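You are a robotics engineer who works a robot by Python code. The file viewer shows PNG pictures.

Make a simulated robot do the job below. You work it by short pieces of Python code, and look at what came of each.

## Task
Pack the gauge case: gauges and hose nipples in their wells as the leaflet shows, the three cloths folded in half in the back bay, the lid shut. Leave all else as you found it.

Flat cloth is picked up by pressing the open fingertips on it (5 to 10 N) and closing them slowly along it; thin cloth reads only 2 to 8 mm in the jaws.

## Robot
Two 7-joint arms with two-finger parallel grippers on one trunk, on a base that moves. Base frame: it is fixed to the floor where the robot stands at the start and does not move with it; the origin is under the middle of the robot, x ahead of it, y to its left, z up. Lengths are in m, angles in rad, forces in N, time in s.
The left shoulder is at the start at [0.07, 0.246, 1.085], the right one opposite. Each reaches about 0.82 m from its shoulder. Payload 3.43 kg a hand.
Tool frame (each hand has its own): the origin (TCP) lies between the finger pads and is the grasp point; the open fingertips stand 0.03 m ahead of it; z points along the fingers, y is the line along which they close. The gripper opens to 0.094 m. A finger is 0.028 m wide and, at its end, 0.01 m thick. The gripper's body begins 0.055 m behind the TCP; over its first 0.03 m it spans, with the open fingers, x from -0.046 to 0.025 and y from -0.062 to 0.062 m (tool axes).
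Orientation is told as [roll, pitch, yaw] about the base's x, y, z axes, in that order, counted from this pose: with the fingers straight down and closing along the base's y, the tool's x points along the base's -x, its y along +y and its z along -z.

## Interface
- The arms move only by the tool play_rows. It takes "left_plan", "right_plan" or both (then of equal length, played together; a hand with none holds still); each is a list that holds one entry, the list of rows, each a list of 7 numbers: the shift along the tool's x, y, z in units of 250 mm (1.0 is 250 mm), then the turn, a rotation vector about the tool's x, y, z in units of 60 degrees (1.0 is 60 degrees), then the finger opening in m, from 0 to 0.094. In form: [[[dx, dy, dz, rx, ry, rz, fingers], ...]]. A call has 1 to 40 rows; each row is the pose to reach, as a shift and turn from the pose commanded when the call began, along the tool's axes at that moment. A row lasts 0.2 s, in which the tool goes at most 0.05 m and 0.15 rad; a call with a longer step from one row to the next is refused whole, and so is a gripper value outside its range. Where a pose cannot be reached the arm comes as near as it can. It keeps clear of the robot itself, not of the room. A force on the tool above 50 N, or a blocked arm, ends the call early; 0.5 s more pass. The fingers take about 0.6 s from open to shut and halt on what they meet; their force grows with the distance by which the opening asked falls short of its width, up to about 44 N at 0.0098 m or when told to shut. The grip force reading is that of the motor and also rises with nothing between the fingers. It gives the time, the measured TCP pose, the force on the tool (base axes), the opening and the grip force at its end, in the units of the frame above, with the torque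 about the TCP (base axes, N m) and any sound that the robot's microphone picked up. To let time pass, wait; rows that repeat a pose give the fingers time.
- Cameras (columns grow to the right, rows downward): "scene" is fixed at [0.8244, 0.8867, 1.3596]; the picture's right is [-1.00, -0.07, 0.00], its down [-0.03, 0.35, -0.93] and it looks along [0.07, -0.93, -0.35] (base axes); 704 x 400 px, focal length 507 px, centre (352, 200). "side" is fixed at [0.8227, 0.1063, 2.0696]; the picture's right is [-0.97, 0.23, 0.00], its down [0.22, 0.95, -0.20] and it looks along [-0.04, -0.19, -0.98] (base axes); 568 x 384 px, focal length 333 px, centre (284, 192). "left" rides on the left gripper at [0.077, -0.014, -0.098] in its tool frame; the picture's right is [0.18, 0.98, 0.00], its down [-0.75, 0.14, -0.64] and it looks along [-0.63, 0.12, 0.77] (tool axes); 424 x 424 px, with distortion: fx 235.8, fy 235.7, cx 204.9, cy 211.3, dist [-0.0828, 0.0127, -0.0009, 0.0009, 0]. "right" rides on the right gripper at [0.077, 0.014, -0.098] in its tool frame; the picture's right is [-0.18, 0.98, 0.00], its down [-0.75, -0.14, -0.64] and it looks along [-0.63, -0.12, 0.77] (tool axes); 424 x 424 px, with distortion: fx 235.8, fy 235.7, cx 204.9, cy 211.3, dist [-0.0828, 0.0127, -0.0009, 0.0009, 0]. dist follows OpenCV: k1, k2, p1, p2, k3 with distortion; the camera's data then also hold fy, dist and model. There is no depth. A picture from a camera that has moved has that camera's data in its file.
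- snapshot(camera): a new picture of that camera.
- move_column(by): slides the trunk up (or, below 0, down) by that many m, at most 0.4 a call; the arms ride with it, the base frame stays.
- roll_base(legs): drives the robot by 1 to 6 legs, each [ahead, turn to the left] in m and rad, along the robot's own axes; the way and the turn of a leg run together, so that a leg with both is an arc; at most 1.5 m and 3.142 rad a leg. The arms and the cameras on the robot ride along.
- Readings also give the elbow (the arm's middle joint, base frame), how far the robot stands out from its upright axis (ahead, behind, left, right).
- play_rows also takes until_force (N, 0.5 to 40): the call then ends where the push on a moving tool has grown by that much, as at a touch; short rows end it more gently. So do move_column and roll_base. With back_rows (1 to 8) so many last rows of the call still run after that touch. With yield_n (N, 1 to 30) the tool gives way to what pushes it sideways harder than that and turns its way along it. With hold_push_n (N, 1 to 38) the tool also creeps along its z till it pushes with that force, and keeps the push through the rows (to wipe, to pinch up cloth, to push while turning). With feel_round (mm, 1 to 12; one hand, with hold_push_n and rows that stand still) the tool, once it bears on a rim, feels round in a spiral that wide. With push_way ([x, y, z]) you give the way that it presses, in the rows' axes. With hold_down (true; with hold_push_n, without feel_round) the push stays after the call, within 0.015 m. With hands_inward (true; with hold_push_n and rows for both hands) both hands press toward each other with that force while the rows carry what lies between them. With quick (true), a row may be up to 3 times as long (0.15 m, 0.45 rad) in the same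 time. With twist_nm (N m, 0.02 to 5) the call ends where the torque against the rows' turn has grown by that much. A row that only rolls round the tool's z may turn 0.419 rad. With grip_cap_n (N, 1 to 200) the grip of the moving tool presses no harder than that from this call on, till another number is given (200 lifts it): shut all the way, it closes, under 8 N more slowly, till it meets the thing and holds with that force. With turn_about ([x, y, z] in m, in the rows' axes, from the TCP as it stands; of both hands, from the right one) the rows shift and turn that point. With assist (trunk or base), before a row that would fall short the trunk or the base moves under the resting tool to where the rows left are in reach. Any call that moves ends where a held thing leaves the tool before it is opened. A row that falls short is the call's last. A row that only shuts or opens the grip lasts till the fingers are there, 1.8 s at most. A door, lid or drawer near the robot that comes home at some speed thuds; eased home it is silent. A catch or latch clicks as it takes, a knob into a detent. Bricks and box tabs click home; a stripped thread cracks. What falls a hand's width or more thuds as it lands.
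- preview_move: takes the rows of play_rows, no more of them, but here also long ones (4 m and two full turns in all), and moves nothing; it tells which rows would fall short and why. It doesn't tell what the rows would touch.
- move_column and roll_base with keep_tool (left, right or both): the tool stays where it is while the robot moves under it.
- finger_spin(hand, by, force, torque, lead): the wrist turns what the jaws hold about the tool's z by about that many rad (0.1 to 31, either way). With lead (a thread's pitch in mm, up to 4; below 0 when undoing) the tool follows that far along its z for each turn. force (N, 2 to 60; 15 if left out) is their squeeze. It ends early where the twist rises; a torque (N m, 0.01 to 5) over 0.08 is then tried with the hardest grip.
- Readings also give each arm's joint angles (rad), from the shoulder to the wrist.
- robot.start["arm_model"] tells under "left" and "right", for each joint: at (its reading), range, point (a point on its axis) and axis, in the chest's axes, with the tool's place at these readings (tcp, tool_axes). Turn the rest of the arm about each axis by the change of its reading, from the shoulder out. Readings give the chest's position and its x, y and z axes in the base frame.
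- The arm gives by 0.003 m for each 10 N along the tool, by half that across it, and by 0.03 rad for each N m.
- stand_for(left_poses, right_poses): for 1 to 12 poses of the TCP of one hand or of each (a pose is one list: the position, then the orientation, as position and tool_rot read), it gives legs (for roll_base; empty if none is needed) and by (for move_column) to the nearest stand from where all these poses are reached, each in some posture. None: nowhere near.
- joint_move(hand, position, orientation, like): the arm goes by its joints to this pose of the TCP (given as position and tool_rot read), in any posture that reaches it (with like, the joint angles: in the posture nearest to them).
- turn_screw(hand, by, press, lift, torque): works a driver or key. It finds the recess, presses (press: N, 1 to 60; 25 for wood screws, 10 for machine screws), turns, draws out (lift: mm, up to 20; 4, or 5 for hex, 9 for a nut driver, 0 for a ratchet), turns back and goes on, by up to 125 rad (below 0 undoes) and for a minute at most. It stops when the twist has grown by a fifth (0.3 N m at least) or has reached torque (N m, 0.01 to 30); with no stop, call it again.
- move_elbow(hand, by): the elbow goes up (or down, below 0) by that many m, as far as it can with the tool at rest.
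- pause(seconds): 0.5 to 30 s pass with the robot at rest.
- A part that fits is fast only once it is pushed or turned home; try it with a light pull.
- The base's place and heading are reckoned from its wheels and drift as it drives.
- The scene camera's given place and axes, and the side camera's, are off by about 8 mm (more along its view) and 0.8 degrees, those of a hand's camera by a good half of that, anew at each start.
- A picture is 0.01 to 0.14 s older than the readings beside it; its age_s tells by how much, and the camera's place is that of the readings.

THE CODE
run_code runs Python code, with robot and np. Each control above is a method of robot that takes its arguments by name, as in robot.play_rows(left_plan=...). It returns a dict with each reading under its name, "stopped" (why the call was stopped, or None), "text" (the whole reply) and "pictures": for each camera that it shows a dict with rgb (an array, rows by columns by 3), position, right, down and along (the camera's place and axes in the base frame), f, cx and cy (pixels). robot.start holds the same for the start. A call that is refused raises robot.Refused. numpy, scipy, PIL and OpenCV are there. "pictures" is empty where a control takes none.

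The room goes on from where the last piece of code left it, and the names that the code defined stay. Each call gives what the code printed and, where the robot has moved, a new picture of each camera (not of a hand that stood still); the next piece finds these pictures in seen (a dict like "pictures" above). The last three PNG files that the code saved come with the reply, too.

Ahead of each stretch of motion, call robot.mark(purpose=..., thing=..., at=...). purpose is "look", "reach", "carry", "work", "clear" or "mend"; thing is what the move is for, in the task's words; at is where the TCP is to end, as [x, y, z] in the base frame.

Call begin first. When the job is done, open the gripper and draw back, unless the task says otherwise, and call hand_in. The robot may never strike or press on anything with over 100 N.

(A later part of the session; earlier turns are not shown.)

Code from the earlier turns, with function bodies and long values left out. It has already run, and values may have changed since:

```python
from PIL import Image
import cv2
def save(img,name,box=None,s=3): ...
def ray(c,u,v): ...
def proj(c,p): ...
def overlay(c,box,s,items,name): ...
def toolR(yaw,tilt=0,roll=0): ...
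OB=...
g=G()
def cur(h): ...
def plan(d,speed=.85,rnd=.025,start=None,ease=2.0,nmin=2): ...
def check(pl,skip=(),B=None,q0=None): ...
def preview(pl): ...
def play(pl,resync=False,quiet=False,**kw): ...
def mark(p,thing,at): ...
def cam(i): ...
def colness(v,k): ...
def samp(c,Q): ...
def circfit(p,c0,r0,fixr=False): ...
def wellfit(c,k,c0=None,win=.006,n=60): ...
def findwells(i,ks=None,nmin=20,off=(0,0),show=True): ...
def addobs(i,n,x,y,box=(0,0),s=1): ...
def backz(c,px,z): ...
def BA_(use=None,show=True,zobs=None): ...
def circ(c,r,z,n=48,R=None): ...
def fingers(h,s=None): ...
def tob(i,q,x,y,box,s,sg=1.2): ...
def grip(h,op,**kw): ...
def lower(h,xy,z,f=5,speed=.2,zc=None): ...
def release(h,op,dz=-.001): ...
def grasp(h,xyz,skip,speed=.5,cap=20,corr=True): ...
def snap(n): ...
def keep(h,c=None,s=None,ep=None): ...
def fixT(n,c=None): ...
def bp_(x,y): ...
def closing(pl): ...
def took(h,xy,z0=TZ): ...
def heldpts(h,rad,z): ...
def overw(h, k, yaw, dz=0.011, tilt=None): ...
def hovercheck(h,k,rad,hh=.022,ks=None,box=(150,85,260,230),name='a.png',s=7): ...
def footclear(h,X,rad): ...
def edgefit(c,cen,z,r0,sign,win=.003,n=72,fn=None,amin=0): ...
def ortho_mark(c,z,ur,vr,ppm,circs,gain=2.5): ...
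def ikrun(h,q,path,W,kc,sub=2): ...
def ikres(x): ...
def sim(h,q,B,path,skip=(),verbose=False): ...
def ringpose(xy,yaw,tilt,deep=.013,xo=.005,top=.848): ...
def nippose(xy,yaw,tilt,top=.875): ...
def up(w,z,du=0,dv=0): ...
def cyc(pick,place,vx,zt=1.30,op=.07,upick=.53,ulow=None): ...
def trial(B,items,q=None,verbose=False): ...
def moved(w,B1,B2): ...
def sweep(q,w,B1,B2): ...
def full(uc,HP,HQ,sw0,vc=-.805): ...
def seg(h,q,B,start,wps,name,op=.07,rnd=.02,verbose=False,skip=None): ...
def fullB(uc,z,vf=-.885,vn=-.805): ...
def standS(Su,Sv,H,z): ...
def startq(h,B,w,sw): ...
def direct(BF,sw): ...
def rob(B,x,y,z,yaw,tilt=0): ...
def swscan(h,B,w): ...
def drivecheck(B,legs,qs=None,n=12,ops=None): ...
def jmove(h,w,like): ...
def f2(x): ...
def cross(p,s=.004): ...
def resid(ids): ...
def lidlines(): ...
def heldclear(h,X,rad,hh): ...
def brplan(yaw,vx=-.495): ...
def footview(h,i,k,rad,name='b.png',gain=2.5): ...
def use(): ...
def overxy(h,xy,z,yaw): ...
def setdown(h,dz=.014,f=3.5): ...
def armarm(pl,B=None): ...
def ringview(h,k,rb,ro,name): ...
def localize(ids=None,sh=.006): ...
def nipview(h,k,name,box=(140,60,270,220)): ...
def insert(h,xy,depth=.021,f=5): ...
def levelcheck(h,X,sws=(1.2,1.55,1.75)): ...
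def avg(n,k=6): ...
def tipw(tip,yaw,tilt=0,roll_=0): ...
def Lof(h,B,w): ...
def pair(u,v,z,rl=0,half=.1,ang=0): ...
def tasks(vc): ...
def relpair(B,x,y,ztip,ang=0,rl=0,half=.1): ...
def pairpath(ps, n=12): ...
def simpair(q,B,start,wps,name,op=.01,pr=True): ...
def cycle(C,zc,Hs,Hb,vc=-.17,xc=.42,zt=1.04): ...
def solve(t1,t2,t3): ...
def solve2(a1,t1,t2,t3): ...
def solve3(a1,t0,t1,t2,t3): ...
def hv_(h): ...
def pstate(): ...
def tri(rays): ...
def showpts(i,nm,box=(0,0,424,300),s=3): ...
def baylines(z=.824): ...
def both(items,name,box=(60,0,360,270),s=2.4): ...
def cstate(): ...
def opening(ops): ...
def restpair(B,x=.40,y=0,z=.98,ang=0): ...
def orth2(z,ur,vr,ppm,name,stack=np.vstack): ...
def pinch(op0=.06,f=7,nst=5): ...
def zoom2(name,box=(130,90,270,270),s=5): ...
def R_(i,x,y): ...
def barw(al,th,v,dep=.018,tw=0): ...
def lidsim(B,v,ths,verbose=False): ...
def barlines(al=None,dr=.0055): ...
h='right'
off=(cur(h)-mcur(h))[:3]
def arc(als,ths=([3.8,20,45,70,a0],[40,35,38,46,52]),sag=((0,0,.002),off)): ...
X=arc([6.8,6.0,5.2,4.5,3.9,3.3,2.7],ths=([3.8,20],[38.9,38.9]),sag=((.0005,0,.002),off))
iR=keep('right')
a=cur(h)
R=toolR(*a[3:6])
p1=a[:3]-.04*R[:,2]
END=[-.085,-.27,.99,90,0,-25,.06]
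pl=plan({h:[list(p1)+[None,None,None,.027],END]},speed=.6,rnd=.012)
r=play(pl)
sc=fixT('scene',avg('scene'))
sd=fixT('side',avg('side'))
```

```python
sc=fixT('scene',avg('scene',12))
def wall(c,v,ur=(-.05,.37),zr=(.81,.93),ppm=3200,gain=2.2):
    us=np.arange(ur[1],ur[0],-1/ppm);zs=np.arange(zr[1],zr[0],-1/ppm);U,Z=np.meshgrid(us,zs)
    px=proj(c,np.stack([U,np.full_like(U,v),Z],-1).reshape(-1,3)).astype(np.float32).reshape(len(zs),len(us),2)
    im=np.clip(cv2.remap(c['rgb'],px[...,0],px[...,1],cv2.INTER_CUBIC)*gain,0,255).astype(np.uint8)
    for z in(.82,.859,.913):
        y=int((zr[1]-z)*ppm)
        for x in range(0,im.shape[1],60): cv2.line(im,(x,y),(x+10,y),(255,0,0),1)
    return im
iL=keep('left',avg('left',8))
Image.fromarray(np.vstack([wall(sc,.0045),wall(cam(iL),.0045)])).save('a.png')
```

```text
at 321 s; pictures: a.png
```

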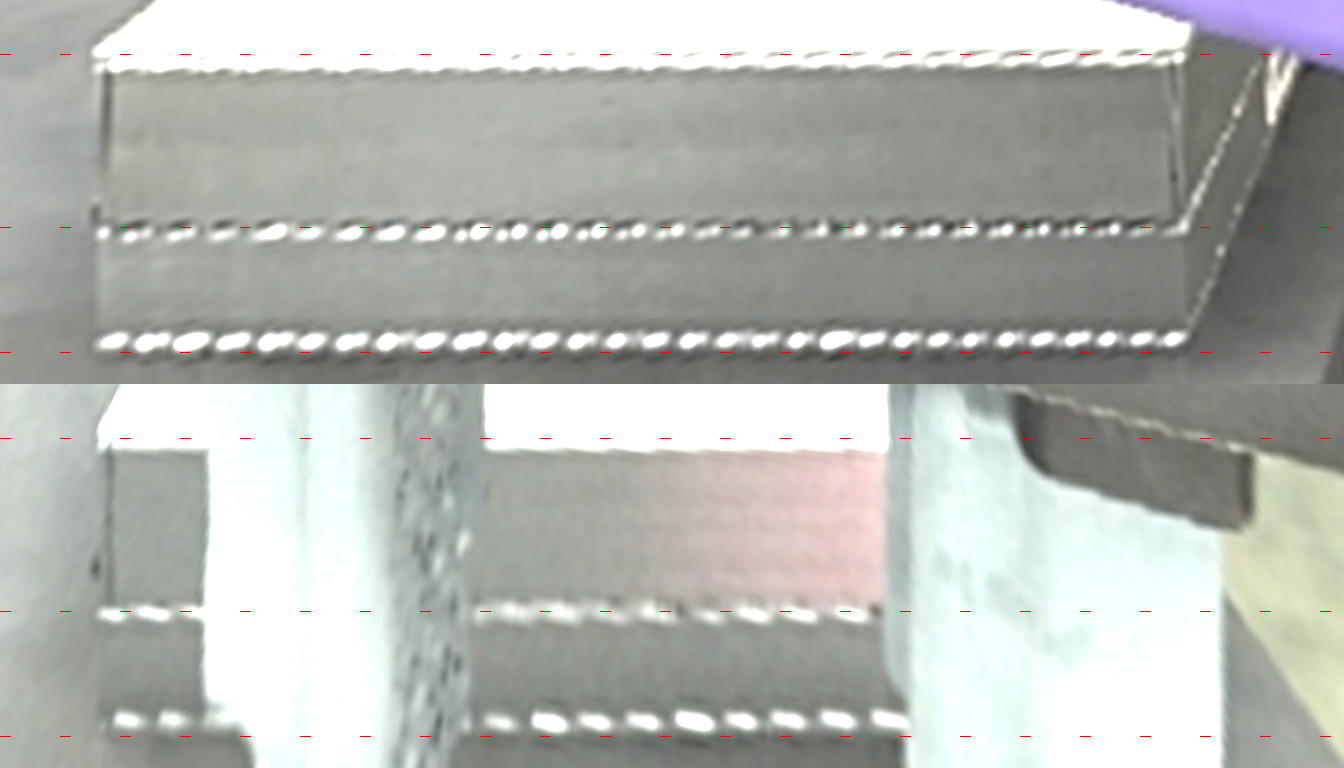

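Request:
hand_in()

```text
Handed in.
```

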